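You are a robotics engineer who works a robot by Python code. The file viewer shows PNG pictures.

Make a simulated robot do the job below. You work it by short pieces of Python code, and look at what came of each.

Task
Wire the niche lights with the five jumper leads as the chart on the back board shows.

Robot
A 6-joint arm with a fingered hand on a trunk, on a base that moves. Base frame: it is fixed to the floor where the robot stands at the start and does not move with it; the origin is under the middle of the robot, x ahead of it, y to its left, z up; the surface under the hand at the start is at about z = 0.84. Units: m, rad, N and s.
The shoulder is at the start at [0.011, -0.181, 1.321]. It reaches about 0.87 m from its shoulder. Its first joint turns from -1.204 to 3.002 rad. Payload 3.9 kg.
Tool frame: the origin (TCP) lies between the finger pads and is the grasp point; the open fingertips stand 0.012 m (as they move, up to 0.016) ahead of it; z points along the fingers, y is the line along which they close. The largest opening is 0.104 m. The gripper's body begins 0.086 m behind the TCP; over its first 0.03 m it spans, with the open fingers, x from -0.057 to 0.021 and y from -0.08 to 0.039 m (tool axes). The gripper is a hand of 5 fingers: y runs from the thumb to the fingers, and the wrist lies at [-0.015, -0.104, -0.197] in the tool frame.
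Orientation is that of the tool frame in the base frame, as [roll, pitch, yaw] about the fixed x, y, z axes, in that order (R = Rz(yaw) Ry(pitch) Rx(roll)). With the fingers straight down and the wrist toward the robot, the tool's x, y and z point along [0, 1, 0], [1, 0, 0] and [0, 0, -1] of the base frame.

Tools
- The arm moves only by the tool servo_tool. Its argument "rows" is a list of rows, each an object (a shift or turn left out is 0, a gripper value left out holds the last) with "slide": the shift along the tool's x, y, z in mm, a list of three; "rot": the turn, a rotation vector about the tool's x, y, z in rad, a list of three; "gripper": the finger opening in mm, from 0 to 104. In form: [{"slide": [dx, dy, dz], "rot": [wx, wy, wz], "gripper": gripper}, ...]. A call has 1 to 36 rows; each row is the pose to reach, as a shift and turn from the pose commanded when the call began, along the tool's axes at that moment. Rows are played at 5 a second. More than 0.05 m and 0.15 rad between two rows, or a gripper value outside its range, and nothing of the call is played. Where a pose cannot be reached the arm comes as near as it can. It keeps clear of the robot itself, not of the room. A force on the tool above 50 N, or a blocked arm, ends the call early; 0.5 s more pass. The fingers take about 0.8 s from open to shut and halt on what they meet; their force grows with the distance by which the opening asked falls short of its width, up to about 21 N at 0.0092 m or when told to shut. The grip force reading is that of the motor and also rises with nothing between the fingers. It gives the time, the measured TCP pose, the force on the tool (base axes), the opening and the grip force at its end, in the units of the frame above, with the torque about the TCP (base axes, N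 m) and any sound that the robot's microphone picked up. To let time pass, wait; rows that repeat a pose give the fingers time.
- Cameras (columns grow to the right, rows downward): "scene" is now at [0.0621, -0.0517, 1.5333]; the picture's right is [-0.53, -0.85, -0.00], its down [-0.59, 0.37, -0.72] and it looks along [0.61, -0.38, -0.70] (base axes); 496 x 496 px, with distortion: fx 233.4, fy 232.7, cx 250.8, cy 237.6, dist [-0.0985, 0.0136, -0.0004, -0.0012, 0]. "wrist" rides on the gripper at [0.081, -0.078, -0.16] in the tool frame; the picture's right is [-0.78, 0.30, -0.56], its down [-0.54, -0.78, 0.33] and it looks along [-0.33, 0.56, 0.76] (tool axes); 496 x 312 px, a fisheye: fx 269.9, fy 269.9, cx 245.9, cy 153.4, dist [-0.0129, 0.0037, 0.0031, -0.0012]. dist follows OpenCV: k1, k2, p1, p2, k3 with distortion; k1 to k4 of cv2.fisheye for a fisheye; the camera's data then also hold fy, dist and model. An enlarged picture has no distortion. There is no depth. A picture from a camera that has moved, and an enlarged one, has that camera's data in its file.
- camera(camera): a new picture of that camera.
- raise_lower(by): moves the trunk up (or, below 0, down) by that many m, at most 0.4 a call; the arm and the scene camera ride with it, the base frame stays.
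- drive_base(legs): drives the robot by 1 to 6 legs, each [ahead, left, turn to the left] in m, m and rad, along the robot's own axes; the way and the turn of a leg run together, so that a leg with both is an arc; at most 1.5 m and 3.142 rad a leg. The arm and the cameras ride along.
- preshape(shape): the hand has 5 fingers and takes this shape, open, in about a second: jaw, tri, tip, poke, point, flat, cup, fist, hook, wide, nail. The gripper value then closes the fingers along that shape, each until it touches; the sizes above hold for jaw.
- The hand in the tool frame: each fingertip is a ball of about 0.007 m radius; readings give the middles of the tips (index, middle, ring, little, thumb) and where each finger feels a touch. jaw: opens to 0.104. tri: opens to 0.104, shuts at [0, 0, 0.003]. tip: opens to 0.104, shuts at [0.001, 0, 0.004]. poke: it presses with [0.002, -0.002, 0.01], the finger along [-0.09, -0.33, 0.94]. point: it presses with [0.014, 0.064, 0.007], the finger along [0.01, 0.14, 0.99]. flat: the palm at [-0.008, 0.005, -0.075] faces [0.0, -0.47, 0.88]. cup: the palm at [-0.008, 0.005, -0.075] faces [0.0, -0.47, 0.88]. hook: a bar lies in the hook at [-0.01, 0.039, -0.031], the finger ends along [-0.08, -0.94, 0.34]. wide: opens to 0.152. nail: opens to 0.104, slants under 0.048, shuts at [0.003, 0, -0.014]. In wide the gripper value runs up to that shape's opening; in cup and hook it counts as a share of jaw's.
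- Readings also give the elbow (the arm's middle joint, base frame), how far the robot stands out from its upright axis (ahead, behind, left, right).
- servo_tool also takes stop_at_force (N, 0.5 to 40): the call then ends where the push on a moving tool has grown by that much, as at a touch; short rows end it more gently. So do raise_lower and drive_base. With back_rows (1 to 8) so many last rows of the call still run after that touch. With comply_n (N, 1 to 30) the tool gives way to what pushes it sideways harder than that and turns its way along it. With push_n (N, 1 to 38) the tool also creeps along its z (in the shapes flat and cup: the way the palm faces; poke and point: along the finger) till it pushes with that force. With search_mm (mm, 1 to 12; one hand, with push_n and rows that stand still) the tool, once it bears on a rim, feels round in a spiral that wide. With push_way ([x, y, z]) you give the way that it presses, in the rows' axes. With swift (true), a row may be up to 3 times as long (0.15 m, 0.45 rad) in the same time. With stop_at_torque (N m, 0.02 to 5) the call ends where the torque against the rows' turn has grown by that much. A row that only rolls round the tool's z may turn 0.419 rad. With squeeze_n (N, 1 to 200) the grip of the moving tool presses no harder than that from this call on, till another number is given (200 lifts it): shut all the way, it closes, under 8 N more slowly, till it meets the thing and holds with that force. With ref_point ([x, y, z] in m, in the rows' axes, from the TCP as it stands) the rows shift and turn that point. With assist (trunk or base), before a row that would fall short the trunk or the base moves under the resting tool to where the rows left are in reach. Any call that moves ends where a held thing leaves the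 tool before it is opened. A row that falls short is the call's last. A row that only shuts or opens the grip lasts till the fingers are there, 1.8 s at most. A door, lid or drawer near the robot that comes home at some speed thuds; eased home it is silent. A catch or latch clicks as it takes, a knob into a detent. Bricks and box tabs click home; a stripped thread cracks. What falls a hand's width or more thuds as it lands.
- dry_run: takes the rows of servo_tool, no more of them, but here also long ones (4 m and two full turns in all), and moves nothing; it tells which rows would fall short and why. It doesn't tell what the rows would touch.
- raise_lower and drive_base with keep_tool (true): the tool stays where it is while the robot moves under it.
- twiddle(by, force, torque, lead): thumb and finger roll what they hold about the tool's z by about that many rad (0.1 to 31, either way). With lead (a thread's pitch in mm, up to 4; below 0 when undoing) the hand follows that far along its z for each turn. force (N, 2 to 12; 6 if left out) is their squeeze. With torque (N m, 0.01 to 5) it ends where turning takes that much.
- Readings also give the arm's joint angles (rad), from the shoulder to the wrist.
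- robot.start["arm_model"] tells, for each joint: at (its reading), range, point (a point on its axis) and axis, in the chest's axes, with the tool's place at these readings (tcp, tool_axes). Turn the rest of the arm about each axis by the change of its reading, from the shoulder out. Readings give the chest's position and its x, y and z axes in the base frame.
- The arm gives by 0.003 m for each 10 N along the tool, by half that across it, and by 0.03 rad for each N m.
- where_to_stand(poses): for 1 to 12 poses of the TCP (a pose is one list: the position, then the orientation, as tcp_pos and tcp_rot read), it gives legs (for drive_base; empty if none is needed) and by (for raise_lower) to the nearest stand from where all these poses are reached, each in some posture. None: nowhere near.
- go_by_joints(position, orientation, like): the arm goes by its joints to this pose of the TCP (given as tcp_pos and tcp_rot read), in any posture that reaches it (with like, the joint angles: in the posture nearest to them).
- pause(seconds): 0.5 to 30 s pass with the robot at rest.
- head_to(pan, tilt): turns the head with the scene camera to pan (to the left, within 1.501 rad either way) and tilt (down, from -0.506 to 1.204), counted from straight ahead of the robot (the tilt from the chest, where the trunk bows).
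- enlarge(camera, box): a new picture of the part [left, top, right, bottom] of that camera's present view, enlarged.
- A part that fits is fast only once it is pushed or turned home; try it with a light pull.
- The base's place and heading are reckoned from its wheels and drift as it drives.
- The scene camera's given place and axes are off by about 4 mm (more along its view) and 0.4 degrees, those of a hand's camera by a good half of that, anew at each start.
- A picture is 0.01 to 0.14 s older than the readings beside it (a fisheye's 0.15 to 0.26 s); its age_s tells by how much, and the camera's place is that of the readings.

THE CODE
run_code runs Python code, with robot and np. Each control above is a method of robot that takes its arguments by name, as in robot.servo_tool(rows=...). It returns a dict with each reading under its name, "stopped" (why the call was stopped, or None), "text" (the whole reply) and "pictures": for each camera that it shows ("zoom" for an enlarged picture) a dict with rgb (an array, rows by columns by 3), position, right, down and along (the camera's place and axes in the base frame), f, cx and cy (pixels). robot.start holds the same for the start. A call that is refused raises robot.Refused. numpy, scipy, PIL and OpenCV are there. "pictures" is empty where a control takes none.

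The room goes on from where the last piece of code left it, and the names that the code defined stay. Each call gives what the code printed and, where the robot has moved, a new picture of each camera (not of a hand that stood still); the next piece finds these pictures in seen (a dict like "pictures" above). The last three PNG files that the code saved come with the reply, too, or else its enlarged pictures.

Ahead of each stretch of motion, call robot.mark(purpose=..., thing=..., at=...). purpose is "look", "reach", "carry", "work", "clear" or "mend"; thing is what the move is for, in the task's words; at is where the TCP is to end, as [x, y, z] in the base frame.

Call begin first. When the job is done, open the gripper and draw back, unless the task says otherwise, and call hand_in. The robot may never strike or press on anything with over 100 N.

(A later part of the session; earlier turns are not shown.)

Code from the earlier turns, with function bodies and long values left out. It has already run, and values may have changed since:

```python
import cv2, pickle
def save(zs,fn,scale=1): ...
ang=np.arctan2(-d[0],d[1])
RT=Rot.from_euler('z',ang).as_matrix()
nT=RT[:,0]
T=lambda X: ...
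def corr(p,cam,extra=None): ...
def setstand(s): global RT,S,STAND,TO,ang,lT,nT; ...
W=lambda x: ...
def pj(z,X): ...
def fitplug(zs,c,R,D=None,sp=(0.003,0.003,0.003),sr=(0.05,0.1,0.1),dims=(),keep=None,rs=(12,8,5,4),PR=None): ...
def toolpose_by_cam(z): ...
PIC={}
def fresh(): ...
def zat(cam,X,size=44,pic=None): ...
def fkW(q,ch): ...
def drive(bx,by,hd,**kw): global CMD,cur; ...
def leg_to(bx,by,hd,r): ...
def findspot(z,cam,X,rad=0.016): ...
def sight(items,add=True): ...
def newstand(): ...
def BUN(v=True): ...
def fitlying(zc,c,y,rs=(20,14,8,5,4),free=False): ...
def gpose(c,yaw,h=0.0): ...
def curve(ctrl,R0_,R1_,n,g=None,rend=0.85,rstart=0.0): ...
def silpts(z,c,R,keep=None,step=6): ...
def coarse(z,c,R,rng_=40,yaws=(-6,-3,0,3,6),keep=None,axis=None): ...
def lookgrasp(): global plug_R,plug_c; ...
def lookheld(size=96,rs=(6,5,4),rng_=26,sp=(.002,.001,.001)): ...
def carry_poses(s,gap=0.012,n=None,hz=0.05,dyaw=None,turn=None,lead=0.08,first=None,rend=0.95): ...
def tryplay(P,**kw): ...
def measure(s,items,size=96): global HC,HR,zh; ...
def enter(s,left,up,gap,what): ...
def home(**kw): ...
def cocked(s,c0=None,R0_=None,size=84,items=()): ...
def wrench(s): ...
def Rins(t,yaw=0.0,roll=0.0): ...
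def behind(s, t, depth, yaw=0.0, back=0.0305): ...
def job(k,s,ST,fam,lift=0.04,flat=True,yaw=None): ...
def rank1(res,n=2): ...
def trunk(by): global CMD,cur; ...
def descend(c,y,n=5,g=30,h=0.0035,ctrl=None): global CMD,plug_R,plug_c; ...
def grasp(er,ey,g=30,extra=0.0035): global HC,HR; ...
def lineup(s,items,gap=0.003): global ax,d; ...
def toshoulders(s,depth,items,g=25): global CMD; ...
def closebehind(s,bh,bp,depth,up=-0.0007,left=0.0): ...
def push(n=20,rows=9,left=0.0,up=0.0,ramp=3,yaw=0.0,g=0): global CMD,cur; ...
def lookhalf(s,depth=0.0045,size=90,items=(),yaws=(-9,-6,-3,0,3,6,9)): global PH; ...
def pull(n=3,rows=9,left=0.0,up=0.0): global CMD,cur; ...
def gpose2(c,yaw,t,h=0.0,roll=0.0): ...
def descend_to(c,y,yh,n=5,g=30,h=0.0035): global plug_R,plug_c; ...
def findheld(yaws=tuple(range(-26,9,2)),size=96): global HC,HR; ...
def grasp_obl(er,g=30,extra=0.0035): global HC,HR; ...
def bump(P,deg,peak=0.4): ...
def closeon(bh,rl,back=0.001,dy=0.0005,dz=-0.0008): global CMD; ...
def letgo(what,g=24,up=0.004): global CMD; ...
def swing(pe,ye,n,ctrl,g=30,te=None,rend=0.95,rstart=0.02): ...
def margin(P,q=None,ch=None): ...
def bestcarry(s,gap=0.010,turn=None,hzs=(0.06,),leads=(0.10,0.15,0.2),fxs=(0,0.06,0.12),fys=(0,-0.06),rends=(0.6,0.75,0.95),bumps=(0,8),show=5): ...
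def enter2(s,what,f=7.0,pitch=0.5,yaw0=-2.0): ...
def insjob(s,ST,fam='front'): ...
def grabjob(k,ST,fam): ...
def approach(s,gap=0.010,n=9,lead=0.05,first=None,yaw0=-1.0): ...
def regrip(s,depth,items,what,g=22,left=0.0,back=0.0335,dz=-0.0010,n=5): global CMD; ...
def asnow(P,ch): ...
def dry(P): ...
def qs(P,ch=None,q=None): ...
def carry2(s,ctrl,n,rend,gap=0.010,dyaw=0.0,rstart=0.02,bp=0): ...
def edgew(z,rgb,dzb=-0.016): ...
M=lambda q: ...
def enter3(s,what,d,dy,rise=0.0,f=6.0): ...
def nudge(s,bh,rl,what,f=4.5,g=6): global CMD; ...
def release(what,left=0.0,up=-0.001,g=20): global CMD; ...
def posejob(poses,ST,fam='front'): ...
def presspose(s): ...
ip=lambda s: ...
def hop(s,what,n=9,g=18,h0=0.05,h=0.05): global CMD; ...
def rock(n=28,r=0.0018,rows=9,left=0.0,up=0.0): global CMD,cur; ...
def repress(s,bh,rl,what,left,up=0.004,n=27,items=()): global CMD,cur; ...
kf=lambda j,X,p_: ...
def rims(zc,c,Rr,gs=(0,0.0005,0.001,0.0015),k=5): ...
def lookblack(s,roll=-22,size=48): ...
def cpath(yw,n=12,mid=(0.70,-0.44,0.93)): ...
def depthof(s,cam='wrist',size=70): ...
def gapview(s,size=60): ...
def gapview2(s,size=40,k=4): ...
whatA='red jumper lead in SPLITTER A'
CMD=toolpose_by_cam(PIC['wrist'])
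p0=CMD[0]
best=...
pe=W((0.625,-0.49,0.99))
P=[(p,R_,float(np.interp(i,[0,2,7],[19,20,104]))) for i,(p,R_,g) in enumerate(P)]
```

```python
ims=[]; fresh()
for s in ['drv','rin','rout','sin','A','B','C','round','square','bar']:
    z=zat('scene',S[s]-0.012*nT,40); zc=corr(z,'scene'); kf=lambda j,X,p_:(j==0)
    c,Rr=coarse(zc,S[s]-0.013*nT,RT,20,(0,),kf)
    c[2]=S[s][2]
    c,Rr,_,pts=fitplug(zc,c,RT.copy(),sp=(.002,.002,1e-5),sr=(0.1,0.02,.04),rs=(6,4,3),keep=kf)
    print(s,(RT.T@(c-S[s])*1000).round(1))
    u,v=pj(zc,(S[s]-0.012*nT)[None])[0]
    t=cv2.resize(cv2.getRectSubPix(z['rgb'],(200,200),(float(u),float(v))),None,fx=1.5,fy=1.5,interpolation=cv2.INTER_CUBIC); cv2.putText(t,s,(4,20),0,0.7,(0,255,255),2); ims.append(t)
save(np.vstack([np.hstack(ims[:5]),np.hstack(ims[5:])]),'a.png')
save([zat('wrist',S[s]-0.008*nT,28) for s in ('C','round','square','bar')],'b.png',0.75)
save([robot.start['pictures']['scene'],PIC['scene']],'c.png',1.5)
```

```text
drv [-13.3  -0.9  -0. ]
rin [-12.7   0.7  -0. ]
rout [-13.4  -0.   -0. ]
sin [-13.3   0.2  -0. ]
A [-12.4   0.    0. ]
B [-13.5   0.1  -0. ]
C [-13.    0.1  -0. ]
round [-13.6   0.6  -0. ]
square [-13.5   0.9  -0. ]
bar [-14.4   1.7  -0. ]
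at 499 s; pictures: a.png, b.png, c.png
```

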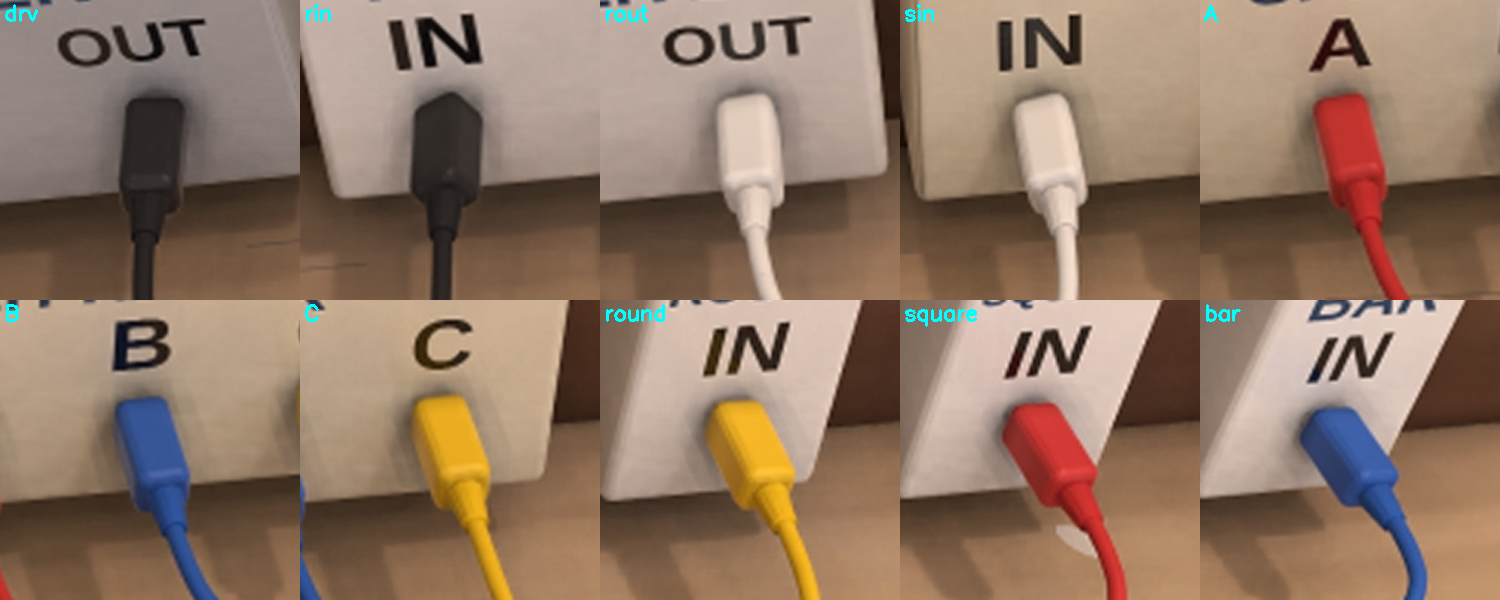

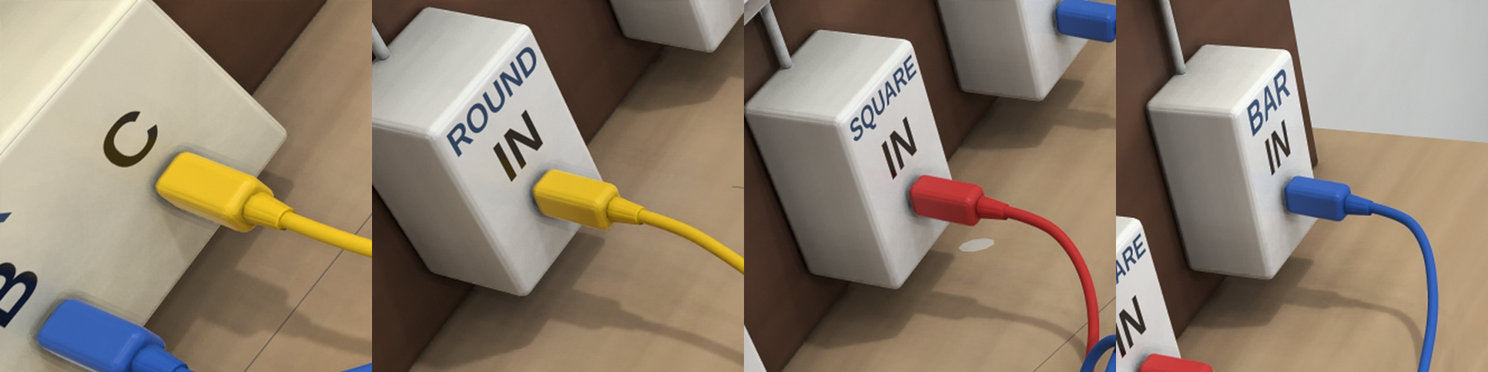

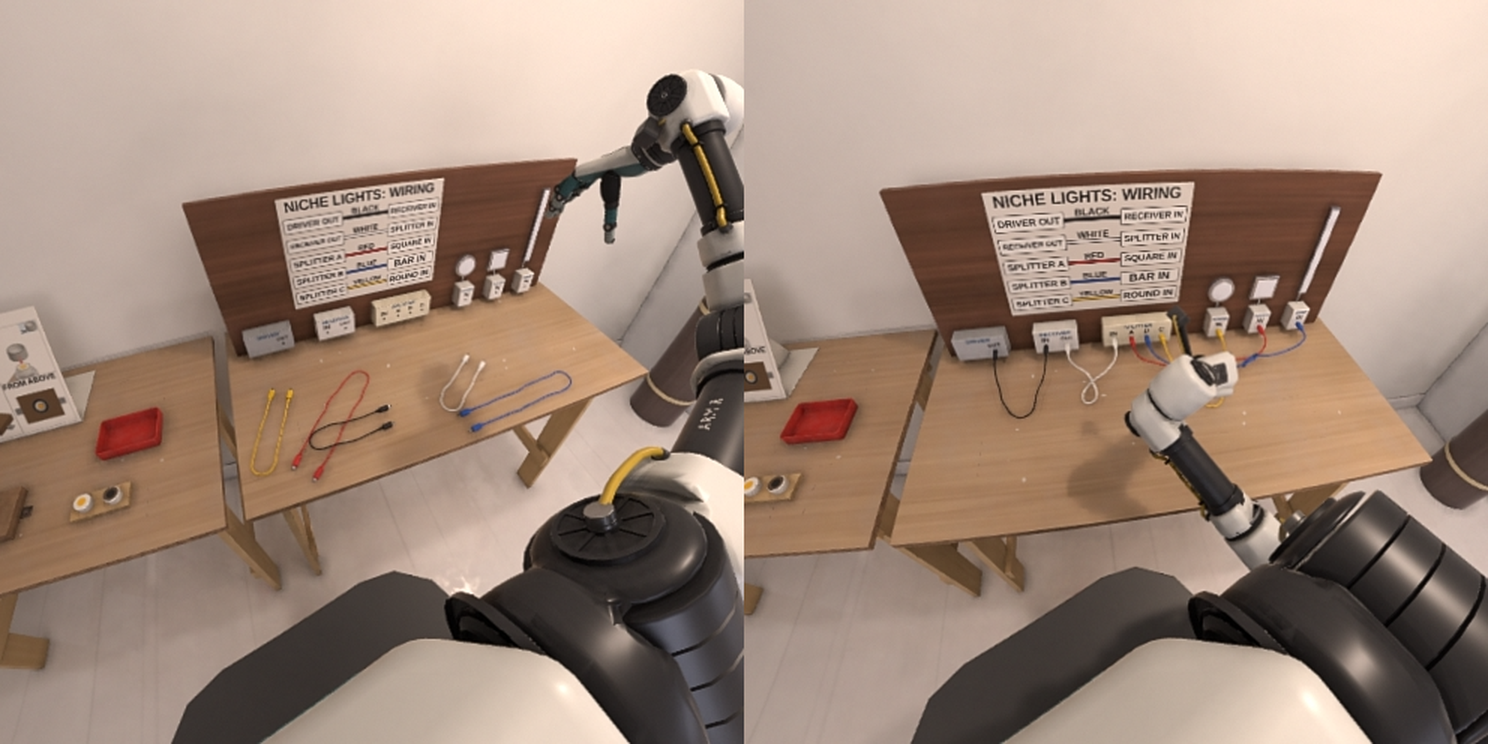

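```python
fresh()
for s in ['C','round','square','bar']:
    z=zat('wrist',S[s]-0.012*nT,40); zc=corr(z,'wrist'); kf=lambda j,X,p_:(j==0)
    c,Rr=coarse(zc,S[s]-0.013*nT,RT,20,(0,),kf); c[2]=S[s][2]
    c,Rr,_,pts=fitplug(zc,c,RT.copy(),sp=(.002,.002,1e-5),sr=(0.1,0.02,.04),rs=(6,4,3),keep=kf)
    print(s,(RT.T@(c-S[s])*1000).round(1))
save([zat('wrist',S[s]-0.006*nT,16) for s in ('round','square','bar')],'a.png')
```

```text
C [-13.4  -0.2  -0. ]
round [-13.9   0.8  -0. ]
square [-14.3   1.5  -0. ]
bar [-14.6   2.8  -0. ]
at 499 s; pictures: a.png
```

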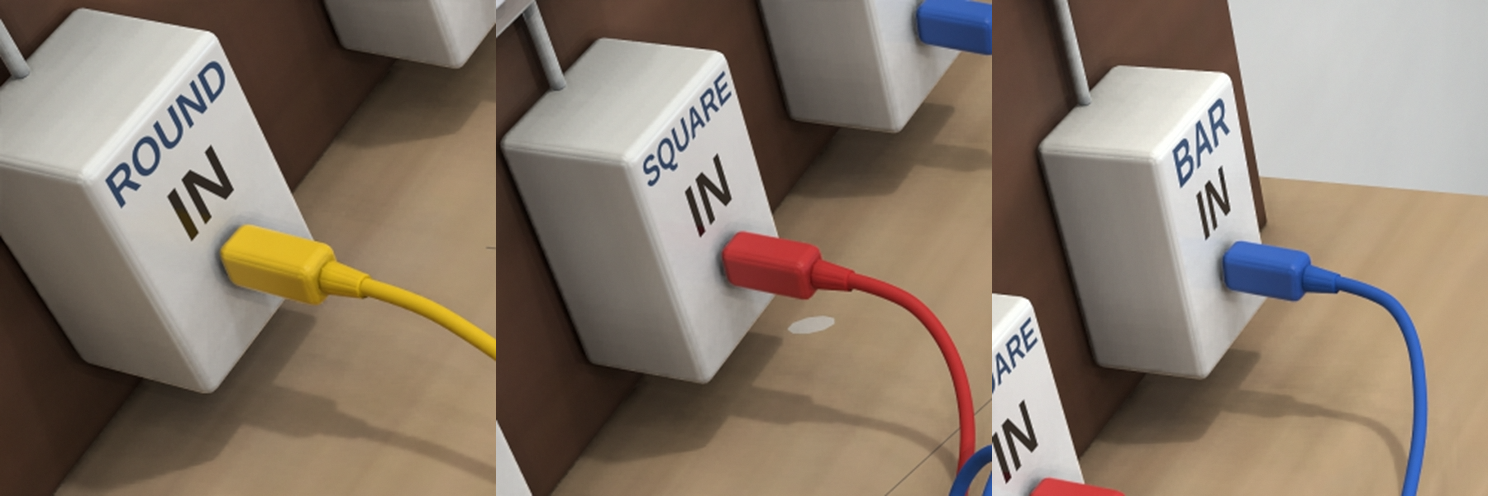

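Request:
hand_in()

```text
Handed in.
```

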